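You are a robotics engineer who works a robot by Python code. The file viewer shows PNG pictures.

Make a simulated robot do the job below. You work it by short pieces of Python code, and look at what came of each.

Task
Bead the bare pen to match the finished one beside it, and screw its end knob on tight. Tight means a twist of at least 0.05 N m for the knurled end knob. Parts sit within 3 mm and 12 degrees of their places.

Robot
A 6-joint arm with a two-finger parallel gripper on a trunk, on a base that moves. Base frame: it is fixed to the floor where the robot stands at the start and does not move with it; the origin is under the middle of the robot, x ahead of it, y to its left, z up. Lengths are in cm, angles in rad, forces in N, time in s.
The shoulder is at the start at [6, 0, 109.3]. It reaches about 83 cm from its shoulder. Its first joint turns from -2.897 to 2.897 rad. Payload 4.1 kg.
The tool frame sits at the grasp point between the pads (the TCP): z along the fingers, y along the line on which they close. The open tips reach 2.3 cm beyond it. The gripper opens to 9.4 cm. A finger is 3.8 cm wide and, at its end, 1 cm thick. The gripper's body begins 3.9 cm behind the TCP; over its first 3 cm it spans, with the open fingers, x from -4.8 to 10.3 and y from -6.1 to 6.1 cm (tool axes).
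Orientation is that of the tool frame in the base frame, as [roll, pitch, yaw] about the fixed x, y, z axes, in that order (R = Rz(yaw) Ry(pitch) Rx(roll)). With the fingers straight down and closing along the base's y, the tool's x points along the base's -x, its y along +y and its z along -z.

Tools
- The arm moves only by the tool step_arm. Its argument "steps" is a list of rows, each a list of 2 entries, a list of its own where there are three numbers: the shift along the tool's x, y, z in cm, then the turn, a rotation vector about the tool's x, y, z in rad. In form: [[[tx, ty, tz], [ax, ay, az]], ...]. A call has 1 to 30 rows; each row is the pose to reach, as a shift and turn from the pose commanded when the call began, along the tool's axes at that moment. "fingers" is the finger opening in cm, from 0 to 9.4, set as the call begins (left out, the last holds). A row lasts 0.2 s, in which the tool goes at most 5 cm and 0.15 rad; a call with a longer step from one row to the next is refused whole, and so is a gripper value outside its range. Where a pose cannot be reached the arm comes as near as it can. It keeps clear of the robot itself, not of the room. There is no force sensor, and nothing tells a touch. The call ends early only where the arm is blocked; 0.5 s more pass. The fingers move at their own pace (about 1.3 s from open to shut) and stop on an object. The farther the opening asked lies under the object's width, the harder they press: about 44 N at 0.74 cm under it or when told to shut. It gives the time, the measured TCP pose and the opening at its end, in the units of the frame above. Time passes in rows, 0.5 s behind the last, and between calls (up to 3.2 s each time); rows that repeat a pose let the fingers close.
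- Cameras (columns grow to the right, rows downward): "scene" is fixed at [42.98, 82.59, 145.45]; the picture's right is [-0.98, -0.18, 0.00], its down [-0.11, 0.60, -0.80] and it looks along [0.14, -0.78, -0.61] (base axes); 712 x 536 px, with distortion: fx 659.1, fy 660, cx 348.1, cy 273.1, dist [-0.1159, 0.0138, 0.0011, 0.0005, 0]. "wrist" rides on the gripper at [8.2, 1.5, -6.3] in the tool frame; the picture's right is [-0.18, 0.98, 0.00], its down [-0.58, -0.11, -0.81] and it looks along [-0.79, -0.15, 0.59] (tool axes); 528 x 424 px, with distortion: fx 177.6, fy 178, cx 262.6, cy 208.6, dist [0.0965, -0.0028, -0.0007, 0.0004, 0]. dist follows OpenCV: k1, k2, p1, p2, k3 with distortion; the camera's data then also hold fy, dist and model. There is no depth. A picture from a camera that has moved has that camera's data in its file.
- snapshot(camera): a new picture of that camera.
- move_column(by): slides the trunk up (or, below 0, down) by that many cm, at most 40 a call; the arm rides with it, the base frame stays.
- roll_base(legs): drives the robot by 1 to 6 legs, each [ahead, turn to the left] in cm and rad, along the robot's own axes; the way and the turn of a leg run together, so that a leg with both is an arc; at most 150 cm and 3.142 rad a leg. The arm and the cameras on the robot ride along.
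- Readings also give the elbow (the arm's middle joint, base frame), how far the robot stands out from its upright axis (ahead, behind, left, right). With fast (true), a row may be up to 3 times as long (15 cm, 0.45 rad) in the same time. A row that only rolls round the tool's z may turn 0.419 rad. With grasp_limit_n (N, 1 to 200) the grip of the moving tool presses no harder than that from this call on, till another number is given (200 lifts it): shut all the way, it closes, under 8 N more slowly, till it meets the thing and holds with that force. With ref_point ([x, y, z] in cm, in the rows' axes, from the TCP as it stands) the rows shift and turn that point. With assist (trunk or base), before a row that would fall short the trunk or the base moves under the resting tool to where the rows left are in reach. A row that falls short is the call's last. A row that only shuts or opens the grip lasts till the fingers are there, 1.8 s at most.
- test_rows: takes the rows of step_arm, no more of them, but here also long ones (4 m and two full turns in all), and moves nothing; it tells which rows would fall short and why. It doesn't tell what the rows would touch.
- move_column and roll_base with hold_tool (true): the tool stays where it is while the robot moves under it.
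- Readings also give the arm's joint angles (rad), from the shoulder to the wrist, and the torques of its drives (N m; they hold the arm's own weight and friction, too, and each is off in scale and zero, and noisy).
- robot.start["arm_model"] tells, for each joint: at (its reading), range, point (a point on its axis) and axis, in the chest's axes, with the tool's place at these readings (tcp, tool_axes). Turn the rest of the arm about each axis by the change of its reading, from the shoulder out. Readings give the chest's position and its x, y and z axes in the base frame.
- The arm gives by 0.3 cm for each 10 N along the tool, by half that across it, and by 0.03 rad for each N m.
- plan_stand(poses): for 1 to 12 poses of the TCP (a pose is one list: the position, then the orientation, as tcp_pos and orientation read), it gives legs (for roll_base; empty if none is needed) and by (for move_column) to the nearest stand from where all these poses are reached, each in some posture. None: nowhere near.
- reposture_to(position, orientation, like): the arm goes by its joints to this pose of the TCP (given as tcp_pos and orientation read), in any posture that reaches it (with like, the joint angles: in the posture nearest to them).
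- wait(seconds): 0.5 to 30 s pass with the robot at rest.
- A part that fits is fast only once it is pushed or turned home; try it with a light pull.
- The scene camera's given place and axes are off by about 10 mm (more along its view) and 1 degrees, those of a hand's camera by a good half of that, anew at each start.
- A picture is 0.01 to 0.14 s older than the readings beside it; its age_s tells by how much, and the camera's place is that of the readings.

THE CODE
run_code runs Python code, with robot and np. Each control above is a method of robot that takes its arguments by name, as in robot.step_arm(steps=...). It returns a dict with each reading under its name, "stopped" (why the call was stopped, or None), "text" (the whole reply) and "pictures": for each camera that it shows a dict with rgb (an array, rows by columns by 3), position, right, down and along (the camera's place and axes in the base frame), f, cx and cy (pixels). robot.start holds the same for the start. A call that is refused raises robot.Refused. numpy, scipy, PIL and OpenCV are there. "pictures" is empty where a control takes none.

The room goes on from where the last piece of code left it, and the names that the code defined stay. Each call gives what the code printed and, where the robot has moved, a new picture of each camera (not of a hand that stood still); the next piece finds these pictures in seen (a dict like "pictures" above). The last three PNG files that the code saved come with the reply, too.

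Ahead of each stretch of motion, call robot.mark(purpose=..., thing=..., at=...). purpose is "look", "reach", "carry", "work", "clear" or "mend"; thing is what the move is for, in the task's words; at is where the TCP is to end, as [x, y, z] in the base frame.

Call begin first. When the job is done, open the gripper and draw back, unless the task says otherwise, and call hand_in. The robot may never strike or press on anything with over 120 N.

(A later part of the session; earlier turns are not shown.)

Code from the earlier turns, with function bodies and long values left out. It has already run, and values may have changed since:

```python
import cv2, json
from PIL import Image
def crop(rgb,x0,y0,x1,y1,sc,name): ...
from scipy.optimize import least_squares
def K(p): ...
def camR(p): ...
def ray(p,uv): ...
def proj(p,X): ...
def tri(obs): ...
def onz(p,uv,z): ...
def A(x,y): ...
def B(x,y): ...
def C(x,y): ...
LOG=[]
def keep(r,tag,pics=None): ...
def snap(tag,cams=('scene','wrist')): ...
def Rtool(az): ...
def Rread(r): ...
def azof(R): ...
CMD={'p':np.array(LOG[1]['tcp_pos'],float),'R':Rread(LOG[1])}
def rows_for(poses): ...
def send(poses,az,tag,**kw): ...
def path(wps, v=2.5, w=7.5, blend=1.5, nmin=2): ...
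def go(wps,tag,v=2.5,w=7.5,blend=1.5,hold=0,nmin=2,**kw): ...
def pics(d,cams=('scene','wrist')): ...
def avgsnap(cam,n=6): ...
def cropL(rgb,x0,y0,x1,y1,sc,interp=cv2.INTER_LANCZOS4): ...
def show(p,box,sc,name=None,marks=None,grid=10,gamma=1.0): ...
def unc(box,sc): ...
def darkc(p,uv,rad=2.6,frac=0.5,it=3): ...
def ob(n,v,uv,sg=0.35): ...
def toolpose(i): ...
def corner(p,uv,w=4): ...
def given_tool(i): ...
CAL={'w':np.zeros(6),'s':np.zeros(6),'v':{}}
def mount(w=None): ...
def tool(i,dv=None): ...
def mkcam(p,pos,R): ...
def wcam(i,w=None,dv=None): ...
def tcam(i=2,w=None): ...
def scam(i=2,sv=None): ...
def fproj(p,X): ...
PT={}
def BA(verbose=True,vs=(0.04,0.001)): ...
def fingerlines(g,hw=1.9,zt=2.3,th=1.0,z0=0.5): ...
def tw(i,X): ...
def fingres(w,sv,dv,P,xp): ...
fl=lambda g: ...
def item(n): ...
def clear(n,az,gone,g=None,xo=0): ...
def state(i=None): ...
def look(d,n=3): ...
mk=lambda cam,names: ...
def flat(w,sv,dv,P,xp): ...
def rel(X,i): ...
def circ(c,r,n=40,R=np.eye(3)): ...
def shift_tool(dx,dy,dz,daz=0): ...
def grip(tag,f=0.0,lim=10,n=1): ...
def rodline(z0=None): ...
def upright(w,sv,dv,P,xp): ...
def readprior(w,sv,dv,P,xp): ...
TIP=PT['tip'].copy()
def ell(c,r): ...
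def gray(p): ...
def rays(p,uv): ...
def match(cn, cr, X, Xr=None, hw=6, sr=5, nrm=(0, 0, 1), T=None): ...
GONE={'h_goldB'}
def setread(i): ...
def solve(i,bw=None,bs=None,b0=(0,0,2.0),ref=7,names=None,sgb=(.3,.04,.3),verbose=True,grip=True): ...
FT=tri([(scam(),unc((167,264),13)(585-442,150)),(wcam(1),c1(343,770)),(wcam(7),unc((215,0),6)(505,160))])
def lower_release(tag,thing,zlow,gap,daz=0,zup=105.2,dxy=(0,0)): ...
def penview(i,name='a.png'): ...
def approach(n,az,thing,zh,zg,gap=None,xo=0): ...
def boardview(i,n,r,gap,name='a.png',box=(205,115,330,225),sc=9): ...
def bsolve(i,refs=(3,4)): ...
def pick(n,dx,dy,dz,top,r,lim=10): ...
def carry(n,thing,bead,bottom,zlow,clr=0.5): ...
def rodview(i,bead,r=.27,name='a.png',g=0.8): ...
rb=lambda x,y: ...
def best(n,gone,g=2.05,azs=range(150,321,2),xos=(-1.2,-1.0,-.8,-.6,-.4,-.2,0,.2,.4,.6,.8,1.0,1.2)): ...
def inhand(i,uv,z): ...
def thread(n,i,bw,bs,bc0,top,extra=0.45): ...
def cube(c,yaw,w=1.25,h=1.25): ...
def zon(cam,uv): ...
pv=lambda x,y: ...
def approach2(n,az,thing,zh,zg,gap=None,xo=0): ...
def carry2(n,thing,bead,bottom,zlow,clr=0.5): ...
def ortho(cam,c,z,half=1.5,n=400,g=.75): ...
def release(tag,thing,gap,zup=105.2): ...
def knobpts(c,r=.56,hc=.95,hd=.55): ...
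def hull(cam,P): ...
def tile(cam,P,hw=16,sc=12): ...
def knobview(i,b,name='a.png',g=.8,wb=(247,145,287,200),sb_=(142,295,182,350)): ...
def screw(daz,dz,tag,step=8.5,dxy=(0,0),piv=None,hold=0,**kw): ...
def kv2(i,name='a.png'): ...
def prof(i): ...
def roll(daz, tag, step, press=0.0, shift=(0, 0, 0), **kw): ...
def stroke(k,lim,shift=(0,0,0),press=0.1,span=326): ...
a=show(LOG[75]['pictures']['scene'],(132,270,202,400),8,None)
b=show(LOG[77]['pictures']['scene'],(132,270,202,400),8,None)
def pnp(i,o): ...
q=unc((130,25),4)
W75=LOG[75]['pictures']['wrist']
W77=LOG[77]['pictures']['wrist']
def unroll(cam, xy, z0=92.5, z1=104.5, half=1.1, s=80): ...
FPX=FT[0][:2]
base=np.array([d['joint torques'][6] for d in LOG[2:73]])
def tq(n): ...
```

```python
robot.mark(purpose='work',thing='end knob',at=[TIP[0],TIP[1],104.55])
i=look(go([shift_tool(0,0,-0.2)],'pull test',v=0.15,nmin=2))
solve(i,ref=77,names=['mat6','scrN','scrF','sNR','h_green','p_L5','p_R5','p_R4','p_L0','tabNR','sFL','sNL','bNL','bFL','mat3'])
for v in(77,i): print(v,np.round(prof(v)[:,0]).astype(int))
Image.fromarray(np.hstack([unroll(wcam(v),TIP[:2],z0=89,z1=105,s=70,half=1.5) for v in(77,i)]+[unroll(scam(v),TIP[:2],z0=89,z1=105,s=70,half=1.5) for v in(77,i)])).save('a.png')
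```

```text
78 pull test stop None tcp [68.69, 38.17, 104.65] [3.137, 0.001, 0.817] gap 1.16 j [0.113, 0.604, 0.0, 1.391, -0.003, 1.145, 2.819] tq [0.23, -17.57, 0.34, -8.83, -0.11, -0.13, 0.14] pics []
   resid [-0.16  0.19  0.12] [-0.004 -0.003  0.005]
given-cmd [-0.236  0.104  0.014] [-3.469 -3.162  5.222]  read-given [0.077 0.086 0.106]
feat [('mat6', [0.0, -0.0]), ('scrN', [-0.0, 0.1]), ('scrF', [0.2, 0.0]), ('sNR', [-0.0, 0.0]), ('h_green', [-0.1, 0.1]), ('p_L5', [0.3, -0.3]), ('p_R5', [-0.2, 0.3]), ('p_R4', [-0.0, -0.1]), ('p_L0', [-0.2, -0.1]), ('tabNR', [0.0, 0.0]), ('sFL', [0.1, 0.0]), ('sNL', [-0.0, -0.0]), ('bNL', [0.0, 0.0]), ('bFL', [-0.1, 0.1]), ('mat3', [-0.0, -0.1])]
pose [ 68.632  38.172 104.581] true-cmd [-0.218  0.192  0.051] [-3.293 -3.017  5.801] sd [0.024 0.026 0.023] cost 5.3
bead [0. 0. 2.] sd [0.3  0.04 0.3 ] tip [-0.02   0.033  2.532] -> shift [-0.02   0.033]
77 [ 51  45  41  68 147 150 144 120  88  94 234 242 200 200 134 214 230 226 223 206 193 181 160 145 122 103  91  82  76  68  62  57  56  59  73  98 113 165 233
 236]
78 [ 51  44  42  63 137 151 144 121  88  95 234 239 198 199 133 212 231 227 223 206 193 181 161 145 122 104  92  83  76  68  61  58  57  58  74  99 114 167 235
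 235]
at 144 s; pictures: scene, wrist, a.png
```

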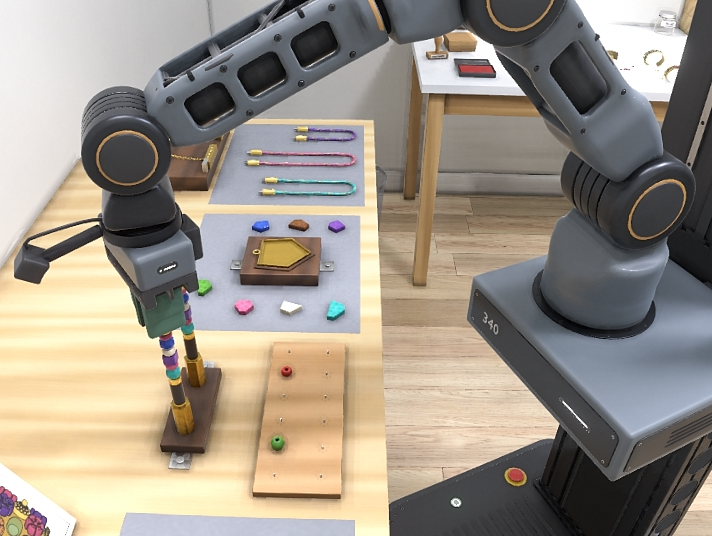

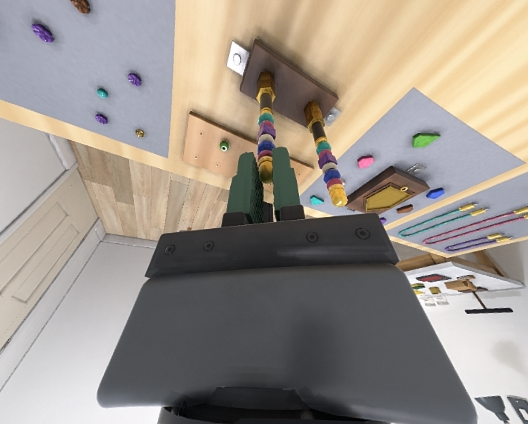

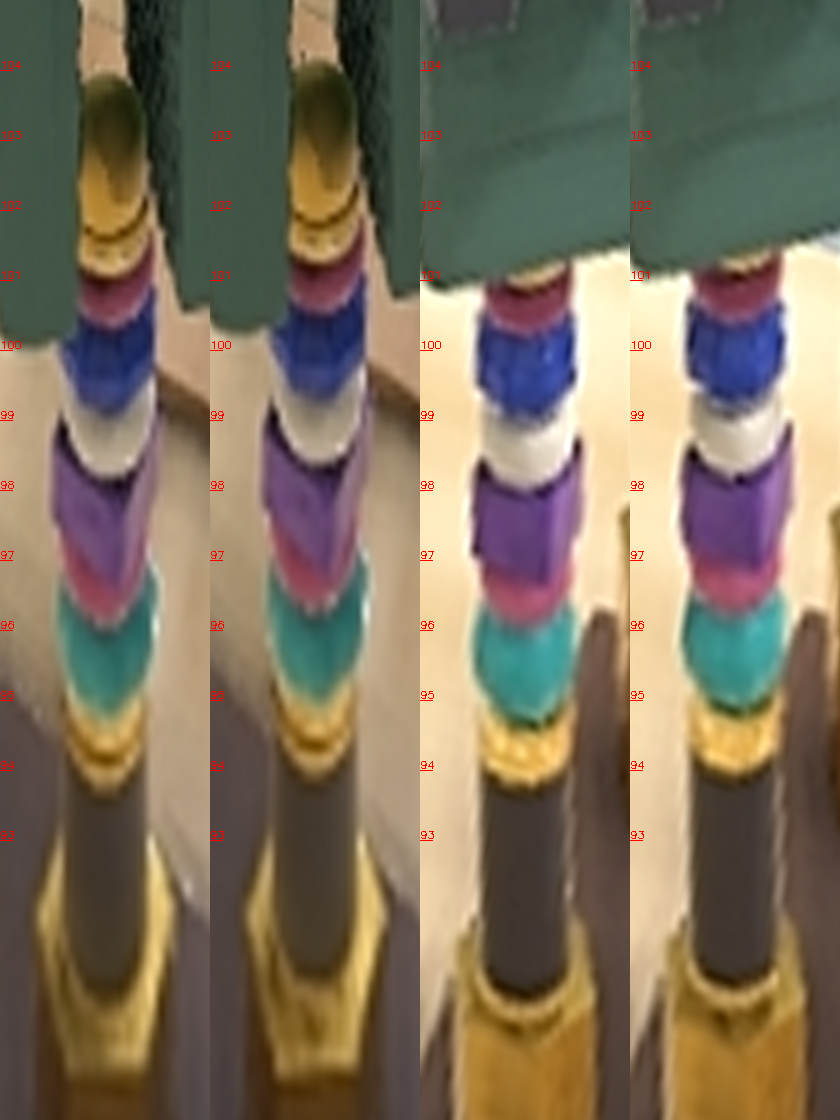

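```python
robot.mark(purpose='work',thing='end knob',at=[TIP[0],TIP[1],104.35])
go([shift_tool(0,0,0.22)],'set back',v=0.15,nmin=2)
send([(CMD['p'].copy(),CMD['R'])],CMD['az'],'open 3',fingers=2.0)
j=look(roll(326,'rewind 3',23,shift=(0,0,0.1)))
grip('regrip 3',lim=14)
i=look(roll(-110,'screw 3a',14,press=0.12))
a=show(LOG[j]['pictures']['wrist'],(247,140,287,195),17,None,grid=5,gamma=.8);b=show(LOG[i]['pictures']['wrist'],(247,140,287,195),17,None,grid=5,gamma=.8)
Image.fromarray(np.hstack([a,b])).save('a.png')
for v in(75,j,i): print(v,np.round(prof(v)[:,0]).astype(int))
```

```text
79 set back stop None tcp [68.76, 38.13, 104.46] [3.137, 0.001, 0.817] gap 1.16 j [0.113, 0.606, 0.0, 1.393, -0.003, 1.141, 2.819] tq [-0.32, -16.84, 0.4, -8.36, -0.16, -0.24, 0.19] pics []
   resid [-0.09  0.15  0.15] [-0.004 -0.003  0.005]
80 open 3 stop None tcp [68.65, 38.07, 104.29] [3.137, 0.001, 0.817] gap 2.05 j [0.113, 0.607, 0.0, 1.395, -0.005, 1.138, 2.819] tq [0.06, -16.39, 0.36, -8.46, -0.11, -0.23, 0.14] pics []
   resid [-0.2   0.09 -0.02] [-0.004 -0.003  0.005]
81 rewind 3 stop None tcp [68.73, 38.12, 104.56] [-3.141, -0.001, 0.225] gap 2.05 j [0.115, 0.607, 0.0, 1.391, 0.0, 1.141, -2.876] tq [0.34, -16.88, 0.34, -8.65, -0.05, -0.12, 0.12] pics []
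   resid [-0.12  0.14  0.15] [ 0.001 -0.001  0.007]
given-cmd [-0.259 -0.017  0.08 ] [ 0.88  -0.883  8.844]  read-given [0.14  0.158 0.07 ]
82 regrip 3 stop None tcp [68.74, 38.14, 104.55] [3.141, -0.003, 0.22] gap 1.19 j [0.113, 0.607, 0.0, 1.391, 0.0, 1.141, -2.869] tq [0.28, -16.64, 0.36, -8.34, -0.11, -0.19, 0.13] pics []
   resid [-0.11  0.16  0.14] [ 0.    -0.003  0.002]
83 screw 3a stop None tcp [68.79, 38.05, 104.5] [-3.139, -0.004, -1.701] gap 1.19 j [0.113, 0.609, 0.0, 1.391, -0.005, 1.141, -0.948] tq [0.17, -15.82, 0.26, -7.29, -0.11, -0.24, 0.13] pics []
   resid [-0.06  0.07  0.21] [-0.004 -0.002  0.001]
given-cmd [-0.259  0.211  0.173] [-1.834 -3.958  3.484]  read-given [ 0.199 -0.141  0.037]
75 [ 46  43  46  78 159 165 166 153 129 169 272 256 247 213 127 239 240 240 241 237 235 232 230 231 222 212 195 182 166 154 222 232 217 179 166 166 172 245 297
 292]
81 [ 47  43  44  58 126 158 167 164 147 138 244 267 245 240 158 236 242 245 246 243 241 239 236 235 228 216 197 184 163 151 226 232 219 190 165 200 187 249 298
 290]
83 [ 56  50  45  55 105 151 148 131 105 109 228 238 202 189 136 195 217 214 212 201 192 184 171 154 131 113 101  92  85  77  69  62  60  61  76 101 115 182 275
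 268]
at 153 s; pictures: scene, wrist, a.png
```

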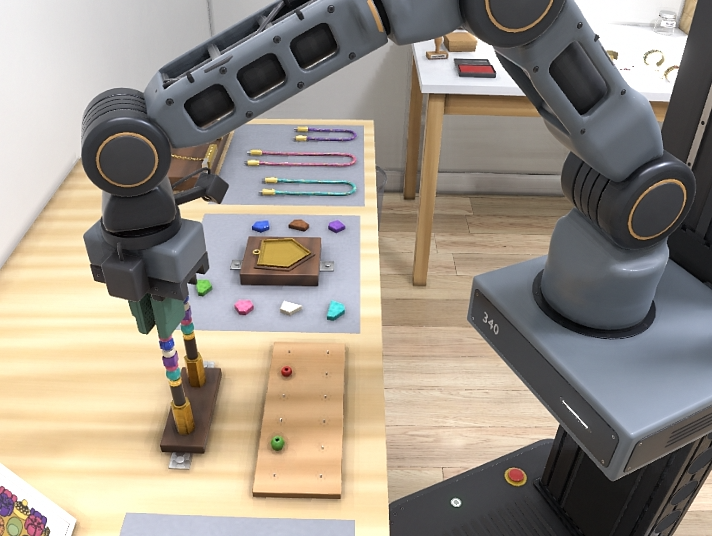

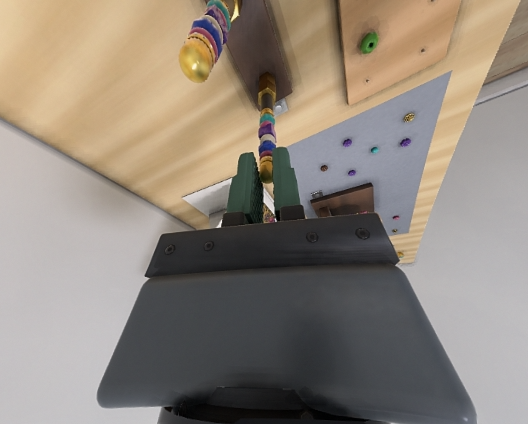

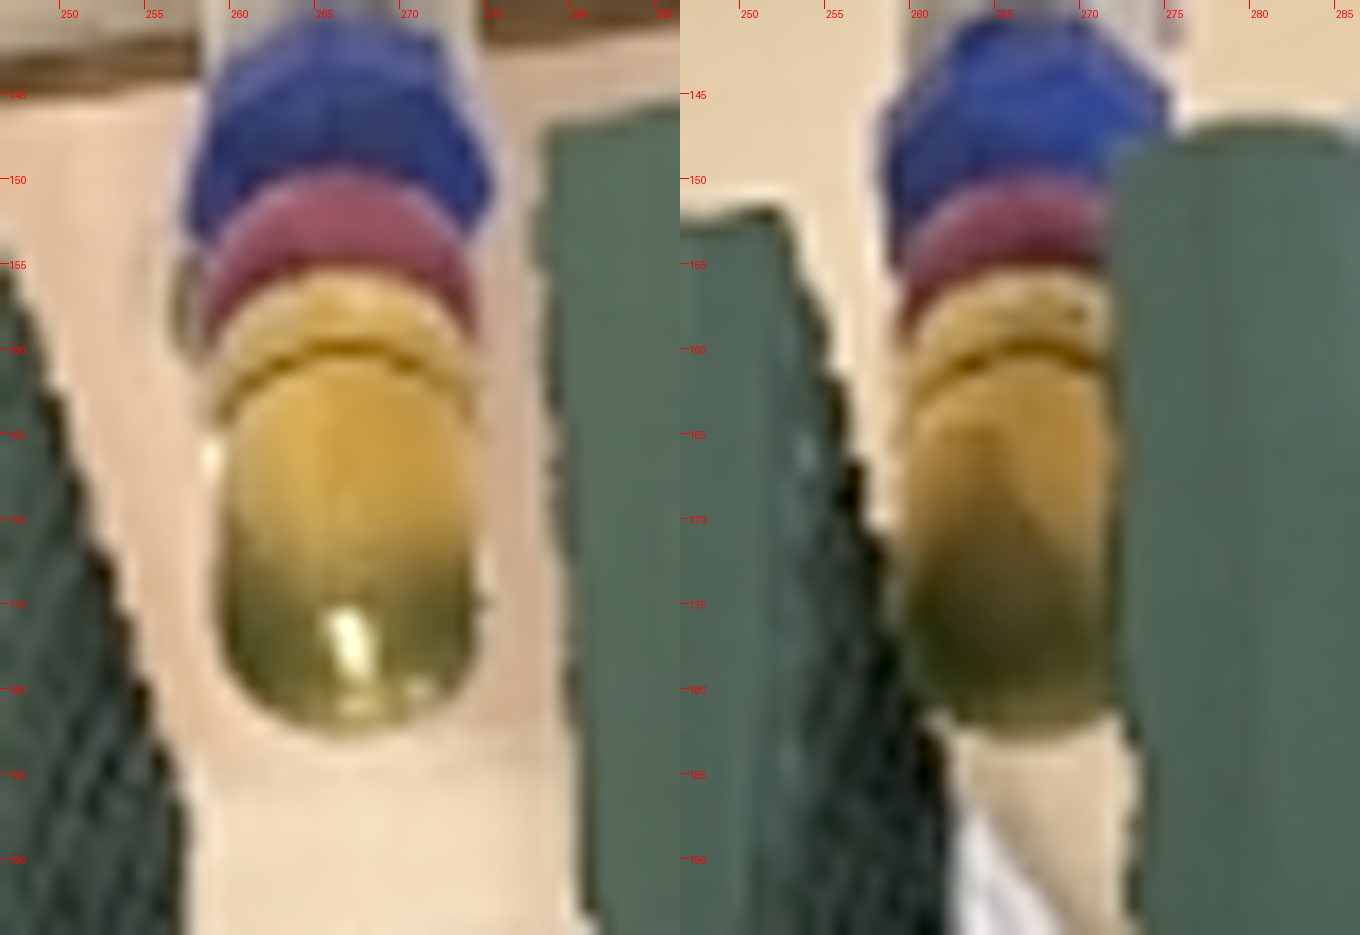

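```python
i=look(roll(-216,'screw 3b',15))
a=show(LOG[77]['pictures']['wrist'],(247,140,287,195),17,None,grid=5,gamma=.8);b=show(LOG[i]['pictures']['wrist'],(247,140,287,195),17,None,grid=5,gamma=.8)
Image.fromarray(np.hstack([a,b])).save('a.png')
NM=['mat6','scrN','scrF','sNR','h_green','p_L5','p_R5','p_R4','p_L0','tabNR','sFL','sNL','bNL','bFL','mat3']
solve(i,ref=77,names=NM,verbose=False);print(tool(i)[0],rel(TIP,i),'77:',tool(77)[0],rel(TIP,77))
for v in(73,77,i): print(v,np.round(prof(v)[:,0]).astype(int))
Image.fromarray(np.hstack([unroll(wcam(v),TIP[:2],z0=89,z1=105,s=70,half=1.5) for v in(77,i)]+[unroll(scam(v),TIP[:2],z0=89,z1=105,s=70,half=1.5) for v in(77,i)])).save('b.png')
```

```text
84 screw 3b stop None tcp [68.74, 38.08, 104.38] [3.141, 0.002, 0.813] gap 1.18 j [0.115, 0.609, 0.0, 1.391, -0.002, 1.141, 2.822] tq [0.15, -15.62, 0.13, -7.55, -0.14, -0.19, 0.15] pics []
   resid [-0.11  0.1   0.09] [-0.002  0.001  0.001]
given-cmd [-0.152 -0.066  0.08 ] [-1.603 -0.822  1.047]  read-given [0.042 0.166 0.01 ]
[ 68.673  38.118 104.345] [-0.006 -0.026  2.296] 77: [ 68.63   38.157 104.375] [-0.008  0.026  2.326]
73 [ 50  44  43  74 155 156 147 118  88 131 253 230 215 189 124 180 235 229 225 211 200 186 174 153 125 111  97  85  77  68  61  56  55  55  65  85  97 157 232
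 232]
77 [ 51  45  41  68 147 150 144 120  88  94 234 242 200 200 134 214 230 226 223 206 193 181 160 145 122 103  91  82  76  68  62  57  56  59  73  98 113 165 233
 236]
84 [ 53  46  41  46  99 155 149 130 106  83 141 237 222 198 182 179 230 226 225 209 195 182 162 148 123 104  91  81  73  65  59  53  51  53  62  86 100 146 225
 229]
at 156 s; pictures: scene, wrist, a.png, b.png
```

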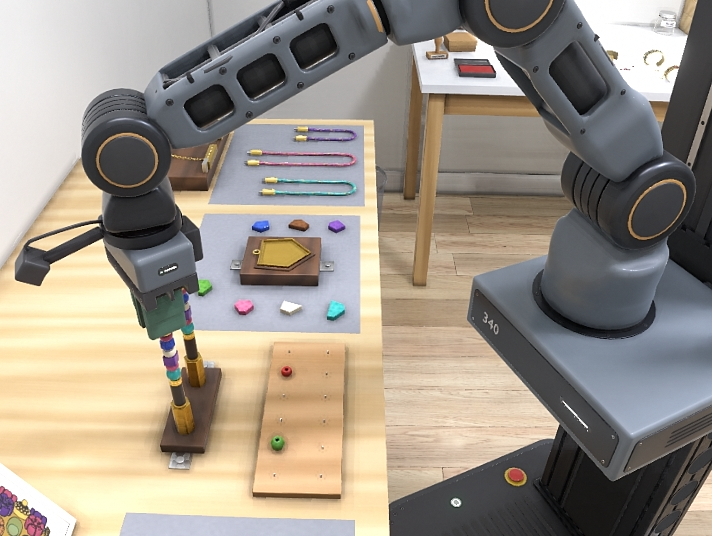

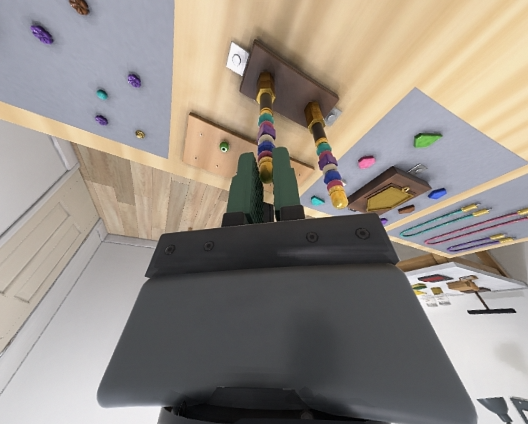

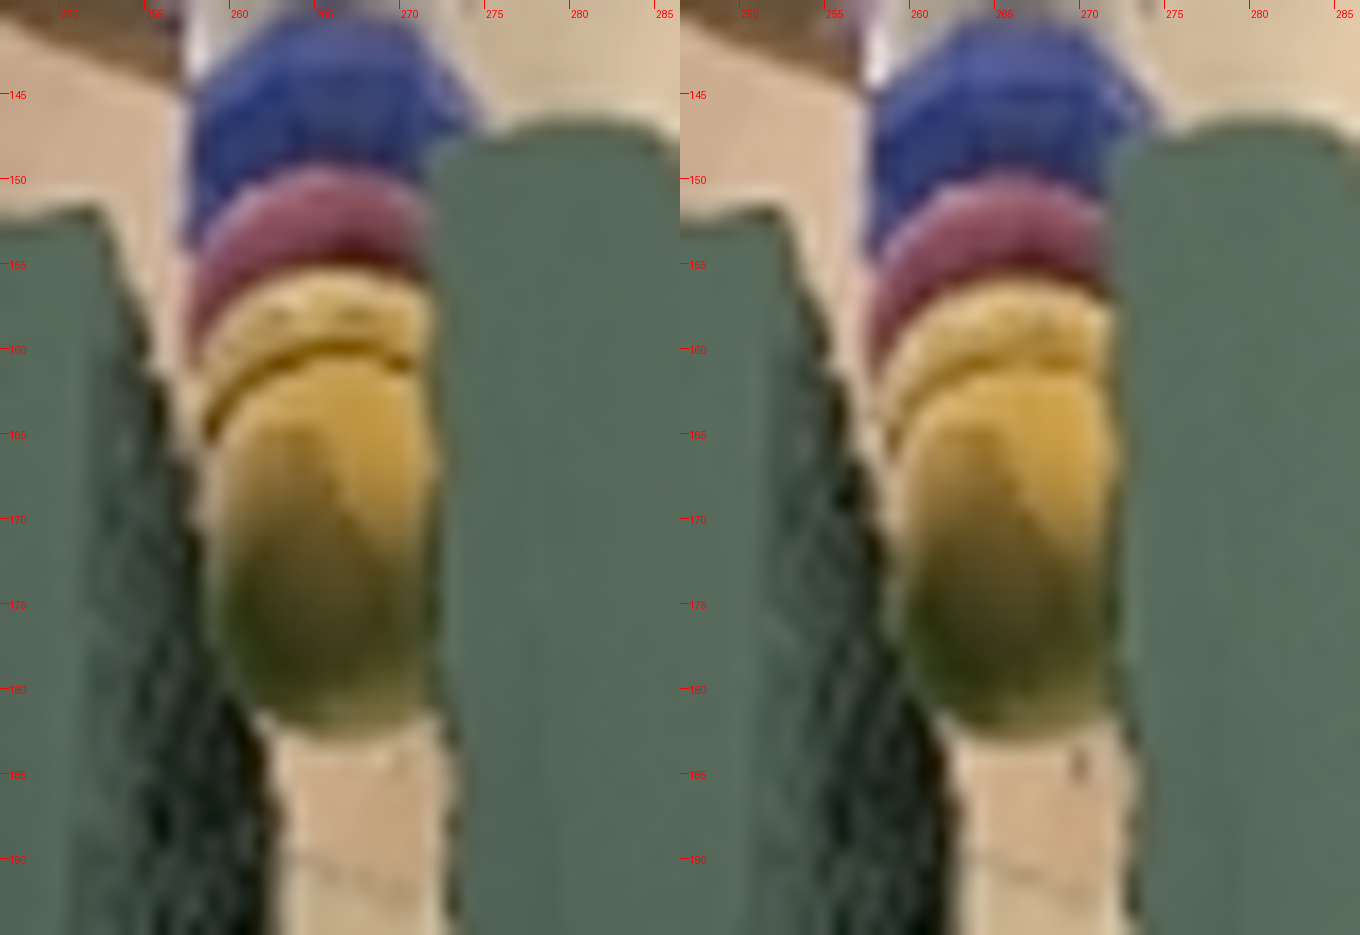

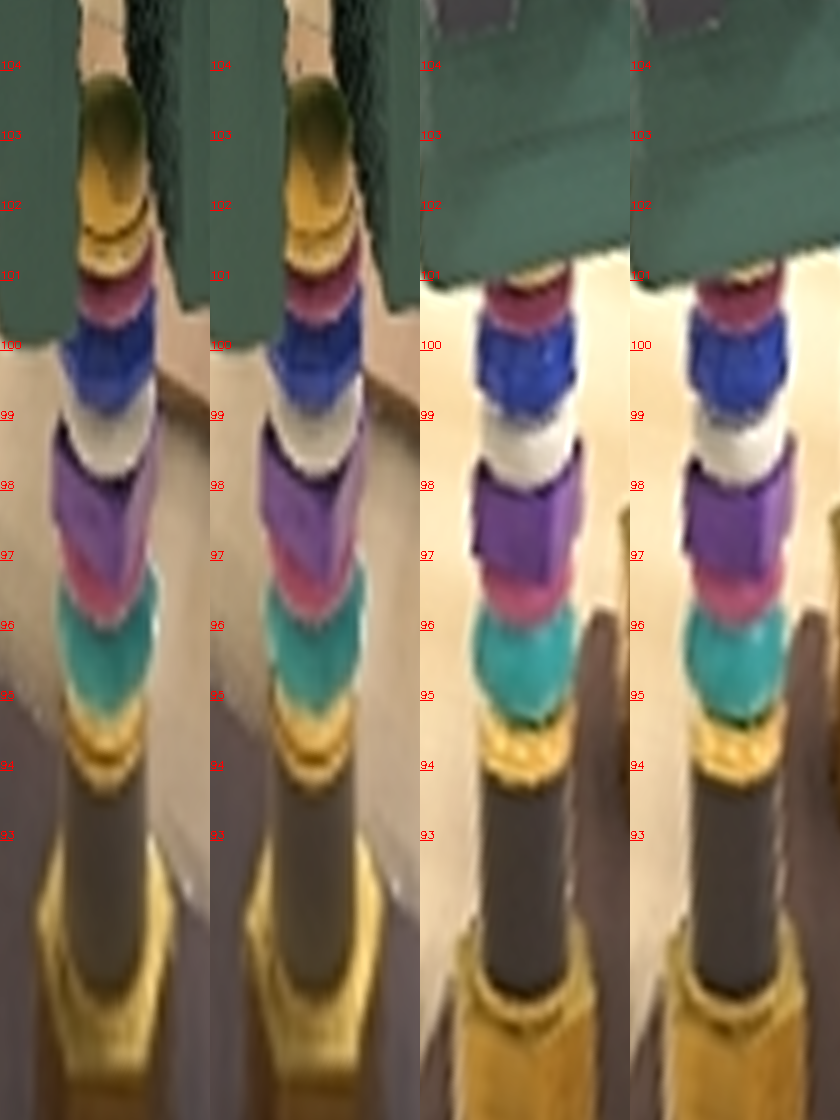

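```python
robot.mark(purpose='work',thing='end knob',at=[TIP[0],TIP[1],104.3])
send([(CMD['p'].copy(),CMD['R'])],CMD['az'],'open 4',fingers=2.0)
j=look(roll(326,'rewind 4',23,shift=(0,0,0.1)))
grip('regrip 4',lim=14)
i=look(roll(-110,'screw 4a',14,press=0.12))
a=show(LOG[j]['pictures']['wrist'],(247,140,287,195),17,None,grid=5,gamma=.8);b=show(LOG[i]['pictures']['wrist'],(247,140,287,195),17,None,grid=5,gamma=.8)
Image.fromarray(np.hstack([a,b])).save('a.png')
for v in(81,j,83,i): print(v,np.round(prof(v)[:,0]).astype(int))
Image.fromarray(np.hstack([unroll(wcam(v),TIP[:2],z0=89,z1=105,s=70,half=1.5) for v in(83,i)]+[unroll(scam(v),TIP[:2],z0=89,z1=105,s=70,half=1.5) for v in(83,i)])).save('b.png')
```

```text
85 open 4 stop None tcp [68.72, 38.06, 104.27] [3.141, 0.004, 0.814] gap 2.06 j [0.113, 0.609, 0.0, 1.395, -0.002, 1.138, 2.82] tq [0.15, -16.64, 0.4, -8.4, -0.11, -0.23, 0.09] pics []
   resid [-0.13  0.08 -0.02] [-0.003  0.002  0.002]
86 rewind 4 stop None tcp [68.83, 38.05, 104.36] [-3.14, -0.001, 0.224] gap 2.06 j [0.115, 0.607, 0.0, 1.393, 0.0, 1.141, -2.875] tq [0.28, -17.11, 0.31, -8.34, -0.09, -0.26, 0.11] pics []
   resid [-0.02  0.07 -0.03] [ 0.002 -0.001  0.006]
given-cmd [-0.352 -0.127  0.116] [0.096 1.035 8.246]  read-given [ 0.332  0.198 -0.146]
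87 regrip 4 stop None tcp [68.82, 38.05, 104.36] [-3.14, -0.003, 0.224] gap 1.18 j [0.115, 0.607, 0.0, 1.393, 0.0, 1.141, -2.876] tq [-0.11, -16.53, 0.39, -8.54, -0.11, -0.17, 0.13] pics []
   resid [-0.03  0.07 -0.03] [ 0.002 -0.003  0.006]
88 screw 4a stop None tcp [68.82, 38.07, 104.34] [-3.138, -0.003, -1.7] gap 1.17 j [0.113, 0.609, 0.0, 1.391, -0.005, 1.141, -0.948] tq [0.18, -15.35, 0.25, -7.69, -0.09, -0.12, 0.16] pics []
   resid [-0.03  0.09  0.07] [-0.003 -0.003  0.002]
given-cmd [-0.28   0.171 -0.032] [-4.462 -2.234  2.284]  read-given [ 0.25  -0.081  0.102]
81 [ 47  43  44  58 126 158 167 164 147 138 244 267 245 240 158 236 242 245 246 243 241 239 236 235 228 216 197 184 163 151 226 232 219 190 165 200 187 249 298
 290]
86 [ 45  43  44  63 136 163 171 163 145 139 261 271 249 239 233 241 242 245 246 242 241 237 237 235 226 214 199 179 157 194 245 231 208 203 201 193 217 294 295
 285]
83 [ 56  50  45  55 105 151 148 131 105 109 228 238 202 189 136 195 217 214 212 201 192 184 171 154 131 113 101  92  85  77  69  62  60  61  76 101 115 182 275
 268]
88 [ 54  49  51  76 137 149 143 121  98 179 243 219 215 165 189 221 217 214 210 198 187 174 163 146 122 109  98  89  81  72  64  59  63  73 100 112 152 278 275
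 269]
at 164 s; pictures: scene, wrist, a.png, b.png
```

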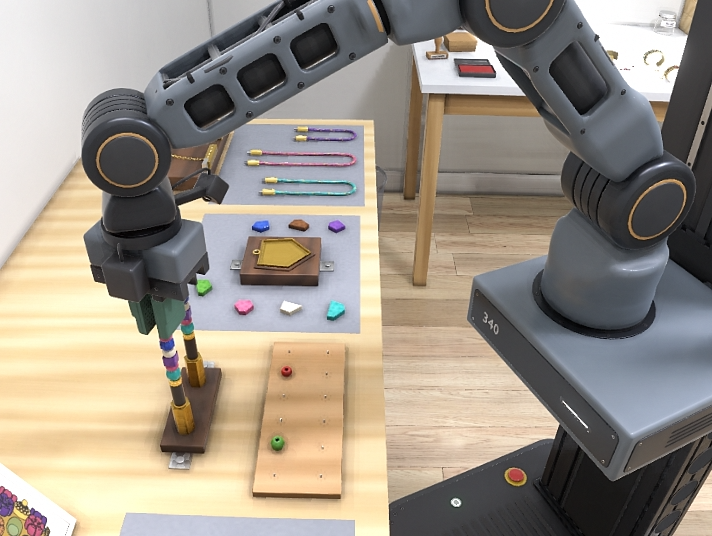

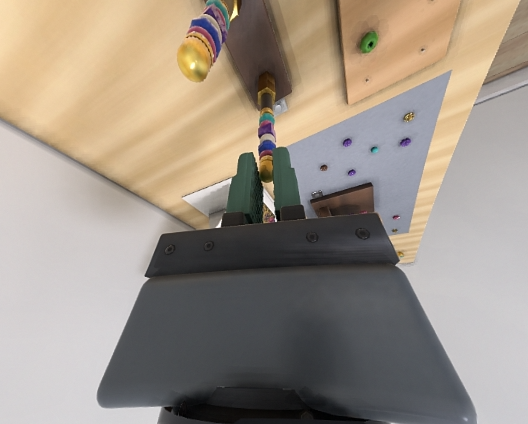

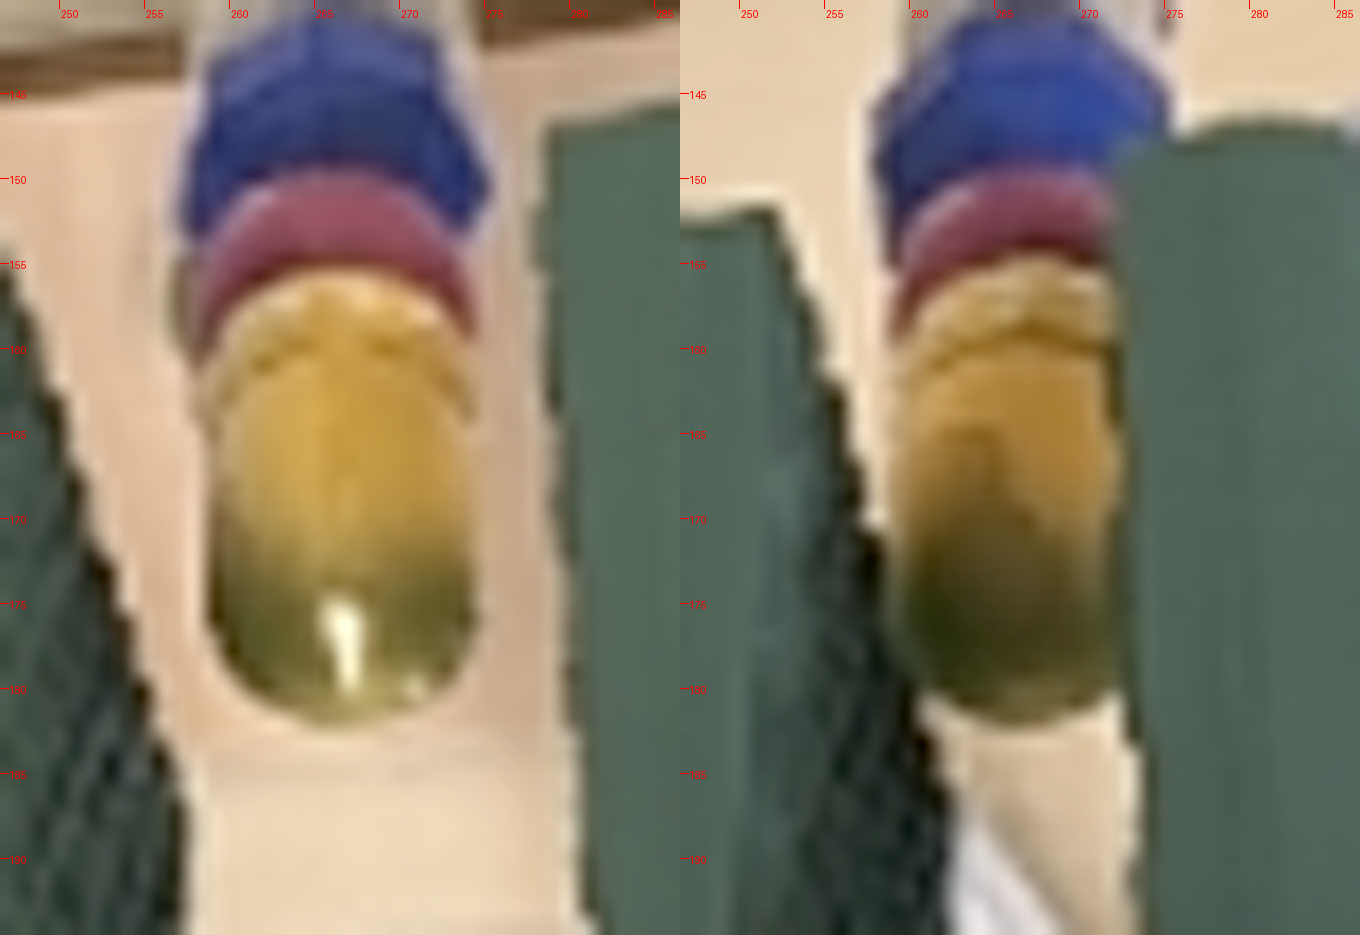

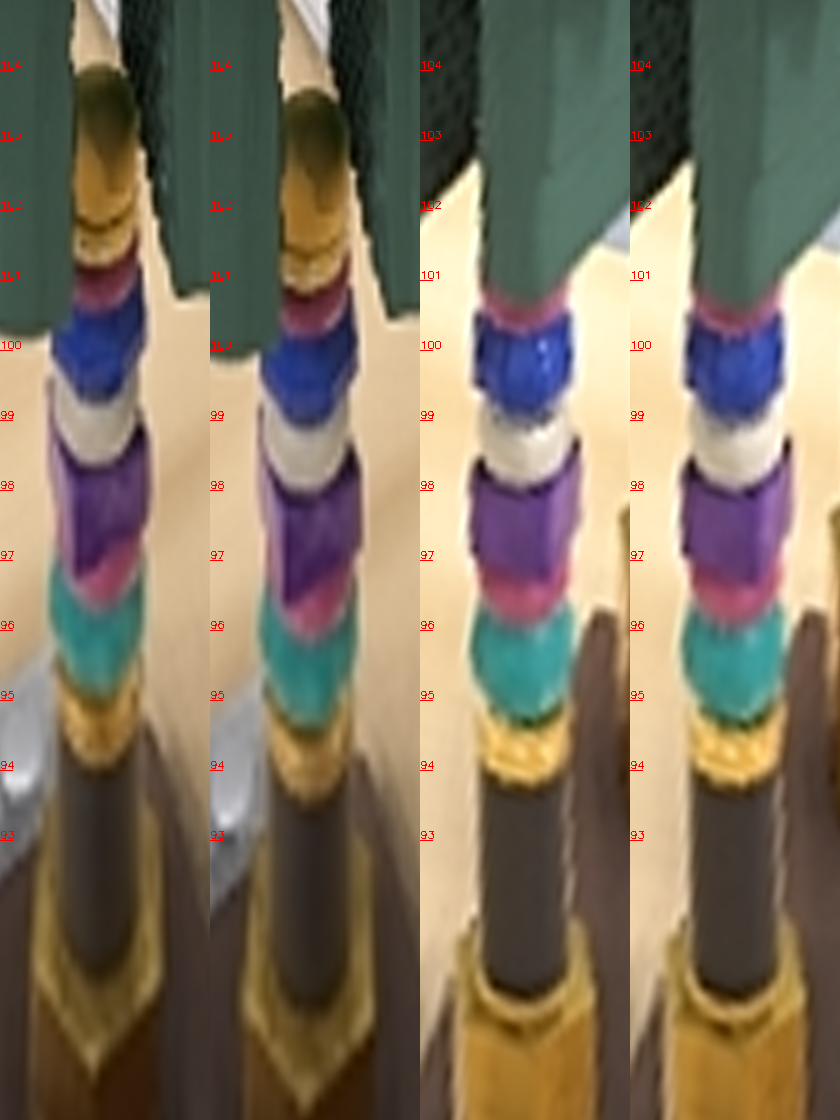

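```python
i=look(roll(-108,'screw 4b',14))
kv2(i)
print(np.round(prof(i)[:,0]).astype(int))
```

```text
89 screw 4b stop None tcp [68.85, 38.06, 104.31] [3.138, 0.002, 2.693] gap 1.17 j [0.115, 0.607, 0.0, 1.393, 0.0, 1.138, 0.937] tq [0.42, -15.63, 0.3, -7.4, -0.02, -0.21, 0.16] pics []
   resid [0.   0.08 0.04] [ 0.002 -0.003 -0.004]
given-cmd [-0.099  0.084 -0.04 ] [ 2.373 -0.647 -0.616]  read-given [ 0.099 -0.004  0.08 ]
[ 35  35  44 102 103 101  93  78  77 156 138 126 122  92 115 142 140 136 131 121 113 103  95  85  72  66  60  56  52  47  42  40  44  52  73  85 108 187 189
 189]
at 166 s; pictures: scene, wrist, a.png
```

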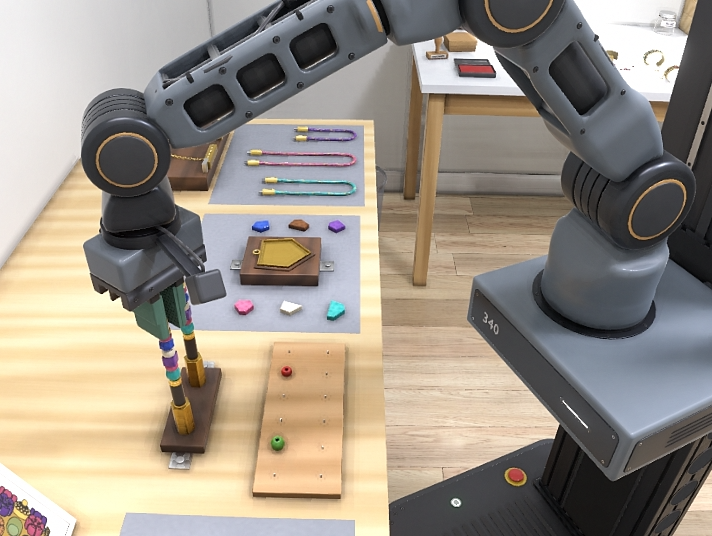

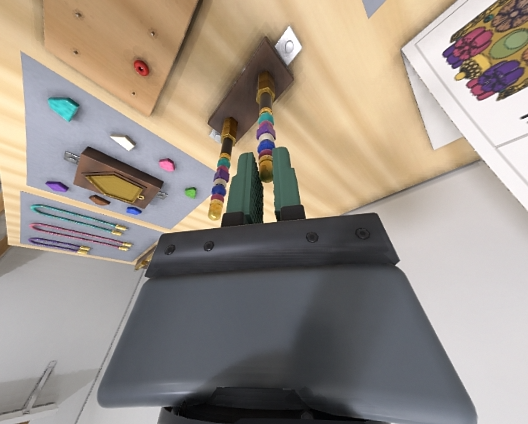

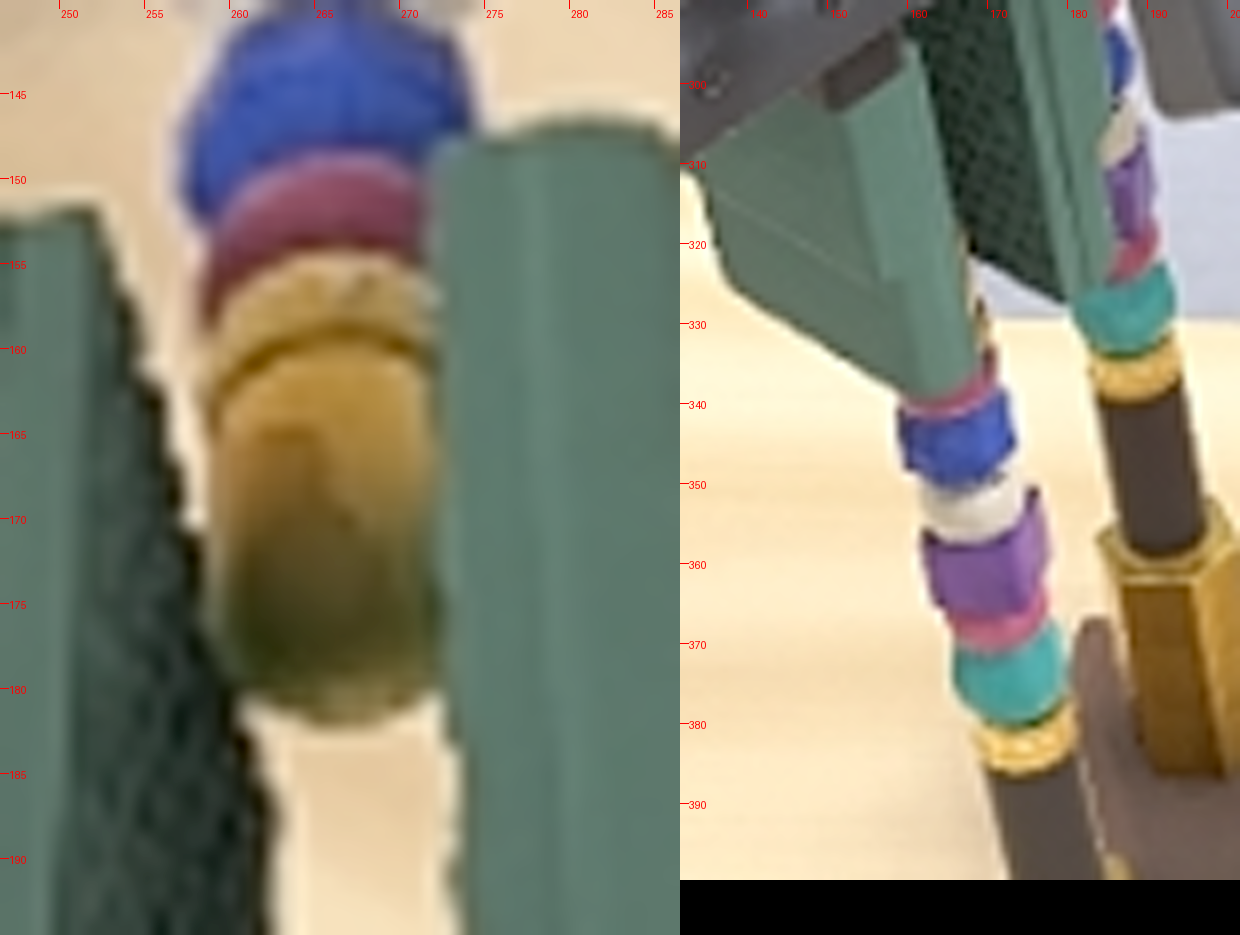

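```python
i=look(roll(-108,'screw 4c',14))
solve(i,ref=77,names=NM,verbose=False);print(tool(i)[0],rel(TIP,i))
a=show(LOG[84]['pictures']['wrist'],(247,140,287,195),17,None,grid=5,gamma=.8);b=show(LOG[i]['pictures']['wrist'],(247,140,287,195),17,None,grid=5,gamma=.8)
Image.fromarray(np.hstack([a,b])).save('a.png')
for v in(77,84,i): print(v,np.round(prof(v)[:,0]).astype(int))
Image.fromarray(np.hstack([unroll(wcam(v),TIP[:2],z0=89,z1=105,s=70,half=1.5) for v in(84,i)]+[unroll(scam(v),TIP[:2],z0=89,z1=105,s=70,half=1.5) for v in(84,i)])).save('b.png')
```

```text
90 screw 4c stop None tcp [68.7, 38.05, 104.47] [3.139, 0.002, 0.808] gap 1.17 j [0.113, 0.609, 0.0, 1.391, -0.003, 1.141, 2.829] tq [0.18, -15.6, 0.25, -7.47, -0.11, -0.18, 0.15] pics []
   resid [-0.15  0.07  0.2 ] [-0.003 -0.    -0.004]
given-cmd [-0.328  0.109  0.078] [-3.311 -0.915 -4.306]  read-given [ 0.178 -0.039  0.122]
[ 68.667  38.132 104.349] [-0.011 -0.017  2.3  ]
77 [ 51  45  41  68 147 150 144 120  88  94 234 242 200 200 134 214 230 226 223 206 193 181 160 145 122 103  91  82  76  68  62  57  56  59  73  98 113 165 233
 236]
84 [ 53  46  41  46  99 155 149 130 106  83 141 237 222 198 182 179 230 226 225 209 195 182 162 148 123 104  91  81  73  65  59  53  51  53  62  86 100 146 225
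 229]
90 [ 49  42  41  79 164 157 145 115  84 128 250 233 209 183 195 230 225 222 217 202 187 171 158 140 115 103  91  83  75  68  61  58  59  66  88 101 129 234 236
 234]
at 168 s; pictures: scene, wrist, a.png, b.png
```

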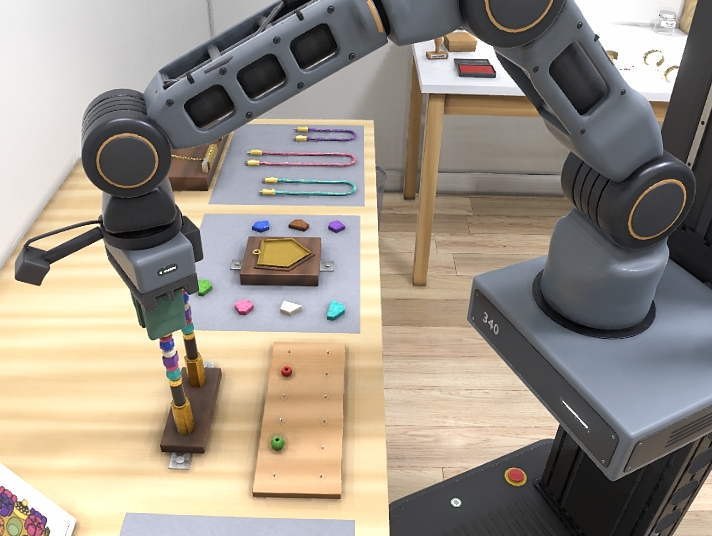

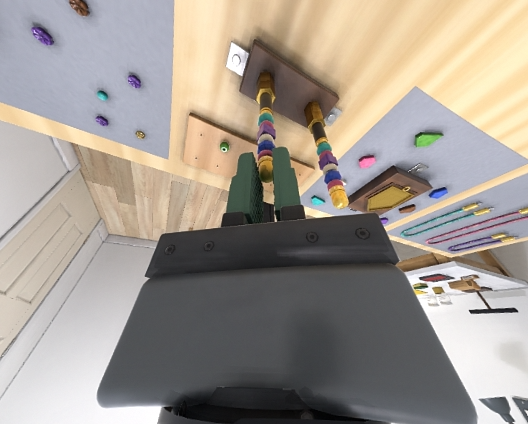

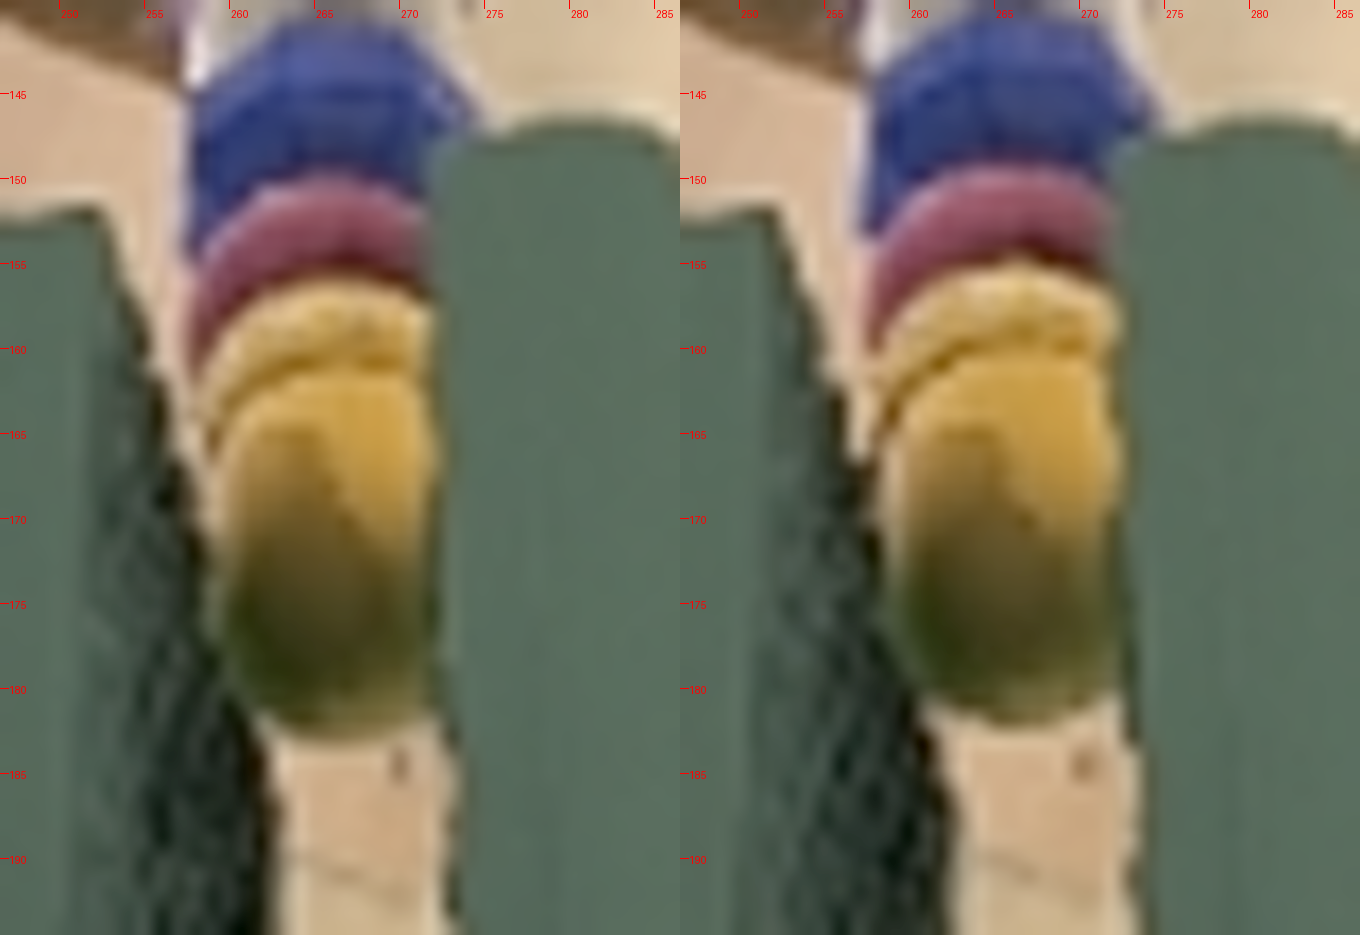

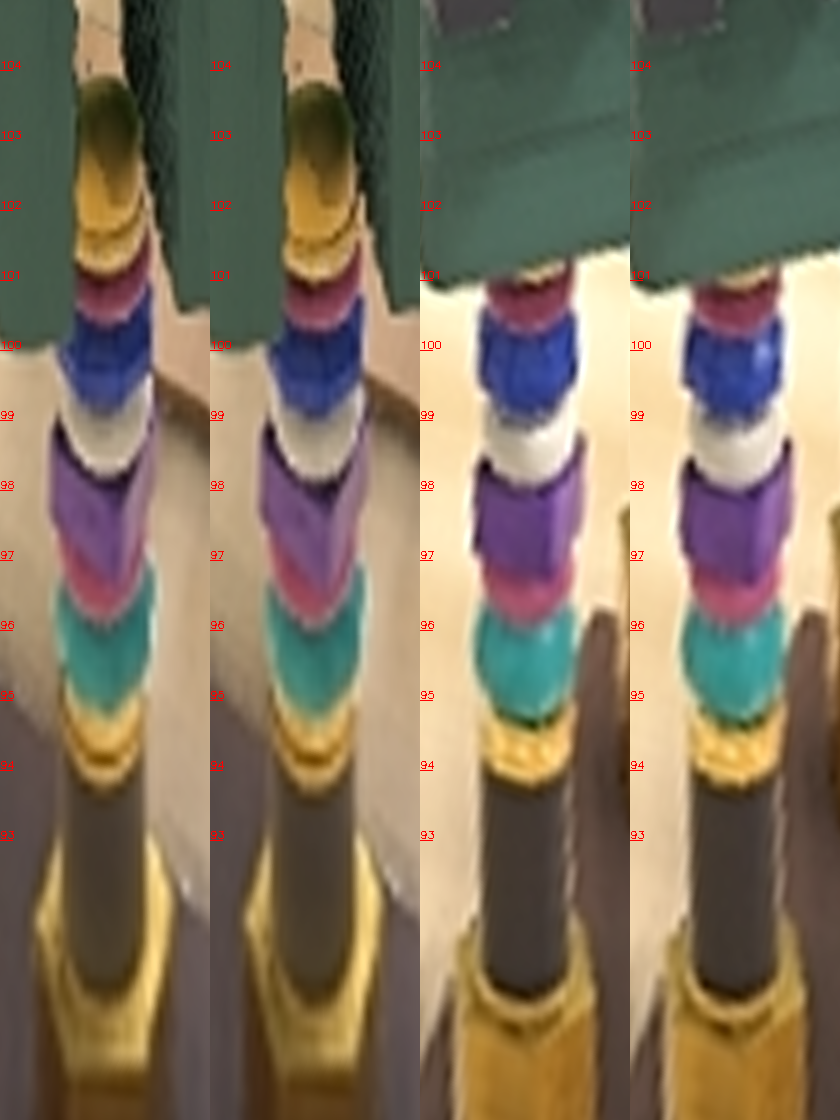

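```python
T=tq(6)
def reg(pa,pb,c,hw=(5,4)):
    # sub-pixel shift of the patch round c from picture pa to pb
    st=0.125;sr=2
    def samp(p,e):
        gx=np.arange(-hw[0]-e,hw[0]+e+1e-6,st);gy=np.arange(-hw[1]-e,hw[1]+e+1e-6,st);U,V=np.meshgrid(gx+c[0],gy+c[1])
        return cv2.remap(np.log(p['rgb'].astype(np.float32)+20),U.astype(np.float32),V.astype(np.float32),cv2.INTER_CUBIC)
    m=cv2.matchTemplate(samp(pb,sr),samp(pa,0),cv2.TM_CCOEFF_NORMED);y,x=np.unravel_index(m.argmax(),m.shape)
    pk=lambda a,b,e:0.5*(a-e)/(a-2*b+e)
    try: return np.array([x+pk(*m[y,x-1:x+2]),y+pk(*m[y-1:y+2,x])])*st-sr,m.max()
    except Exception: return np.array([np.nan,np.nan]),0
def stackshift(a,b):
    for n,z in[('socket',92.0),('collar',93.9),('teal/gold',94.6),('pink/teal',96.0),('cube/pink',96.8),('white/cube',98.1),('blue/white',99.0),('pink/blue',100.3)]:
        X=np.r_[TIP[:2],z];A_=[];B_=[]
        for ca,cb in[(scam(a),scam(b)),(wcam(a),wcam(b))]:
            d=ca['position'][:2]-X[:2];Xf=X+np.r_[0.5*d/np.linalg.norm(d),0]
            u=fproj(ca,Xf);sft,q_=reg(ca,cb,u,(7,3));sft=sft-(fproj(cb,Xf)-u)
            A_.append(np.array([(fproj(ca,Xf+e*.01)-u)/.01 for e in np.eye(3)]).T);B_.append(sft)
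        print(n,np.linalg.lstsq(np.vstack(A_),np.concatenate(B_),rcond=None)[0].round(3),np.round(np.concatenate(B_),2))
print('77->84');stackshift(77,84);print('84->90');stackshift(84,90)
for a,b in[(73,77),(77,84),(84,90)]:
    X=np.r_[TIP[:2],103.0];u=np.array([266.5,182.]);sft,_=reg(wcam(a),wcam(b),u,(4,3));print(a,b,'knob top shift px',sft-(fproj(wcam(b),X)-fproj(wcam(a),X)))
```

```text
[0.12 0.13 0.12 0.13 0.12 0.12] mean [  0.108 -15.403   0.318  -7.56   -0.087  -0.152   0.123] j [0.113, 0.609, 0.0, 1.393, -0.003, 1.141, 2.829] [3.138, 0.001, 0.806] 1.17
77->84
socket [-0.002 -0.013  0.027] [-0.02 -0.21  0.11  0.27]
collar [ 0.006 -0.024 -0.007] [ 0.07 -0.17  0.22  0.02]
teal/gold [ 0.01  -0.024 -0.013] [ 0.01 -0.09  0.26 -0.01]
pink/teal [ 0.002 -0.032 -0.   ] [ 0.08 -0.19  0.3   0.2 ]
cube/pink [ 0.004 -0.033  0.009] [ 0.11 -0.35  0.3   0.18]
white/cube [-0.001 -0.051 -0.007] [ 0.26 -0.36  0.45  0.24]
blue/white [ 0.01  -0.058 -0.022] [ 0.14 -0.21  0.64  0.16]
pink/blue [ 0.004 -0.053 -0.003] [ 0.15 -0.3   0.57  0.31]
84->90
socket [ 0.    -0.005 -0.03 ] [-0.02  0.24  0.07 -0.03]
collar [ 0.006  0.007 -0.014] [-0.1   0.19  0.   -0.11]
teal/gold [ 0.005  0.    -0.011] [-0.05  0.09  0.04 -0.08]
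pink/teal [ 0.022  0.014 -0.016] [-0.29  0.25  0.06 -0.31]
cube/pink [ 0.02   0.013 -0.023] [-0.26  0.31  0.05 -0.33]
white/cube [ 0.036  0.031 -0.017] [-0.48  0.37 -0.01 -0.57]
blue/white [ 0.031  0.038 -0.015] [-0.42  0.34 -0.14 -0.61]
pink/blue [ 0.041  0.034 -0.044] [-0.51  0.61  0.01 -0.84]
73 77 knob top shift px [ 0.293 -0.47 ]
77 84 knob top shift px [ 0.655 -0.291]
84 90 knob top shift px [-0.236 -0.827]
at 171 s; pictures: scene, wrist
```

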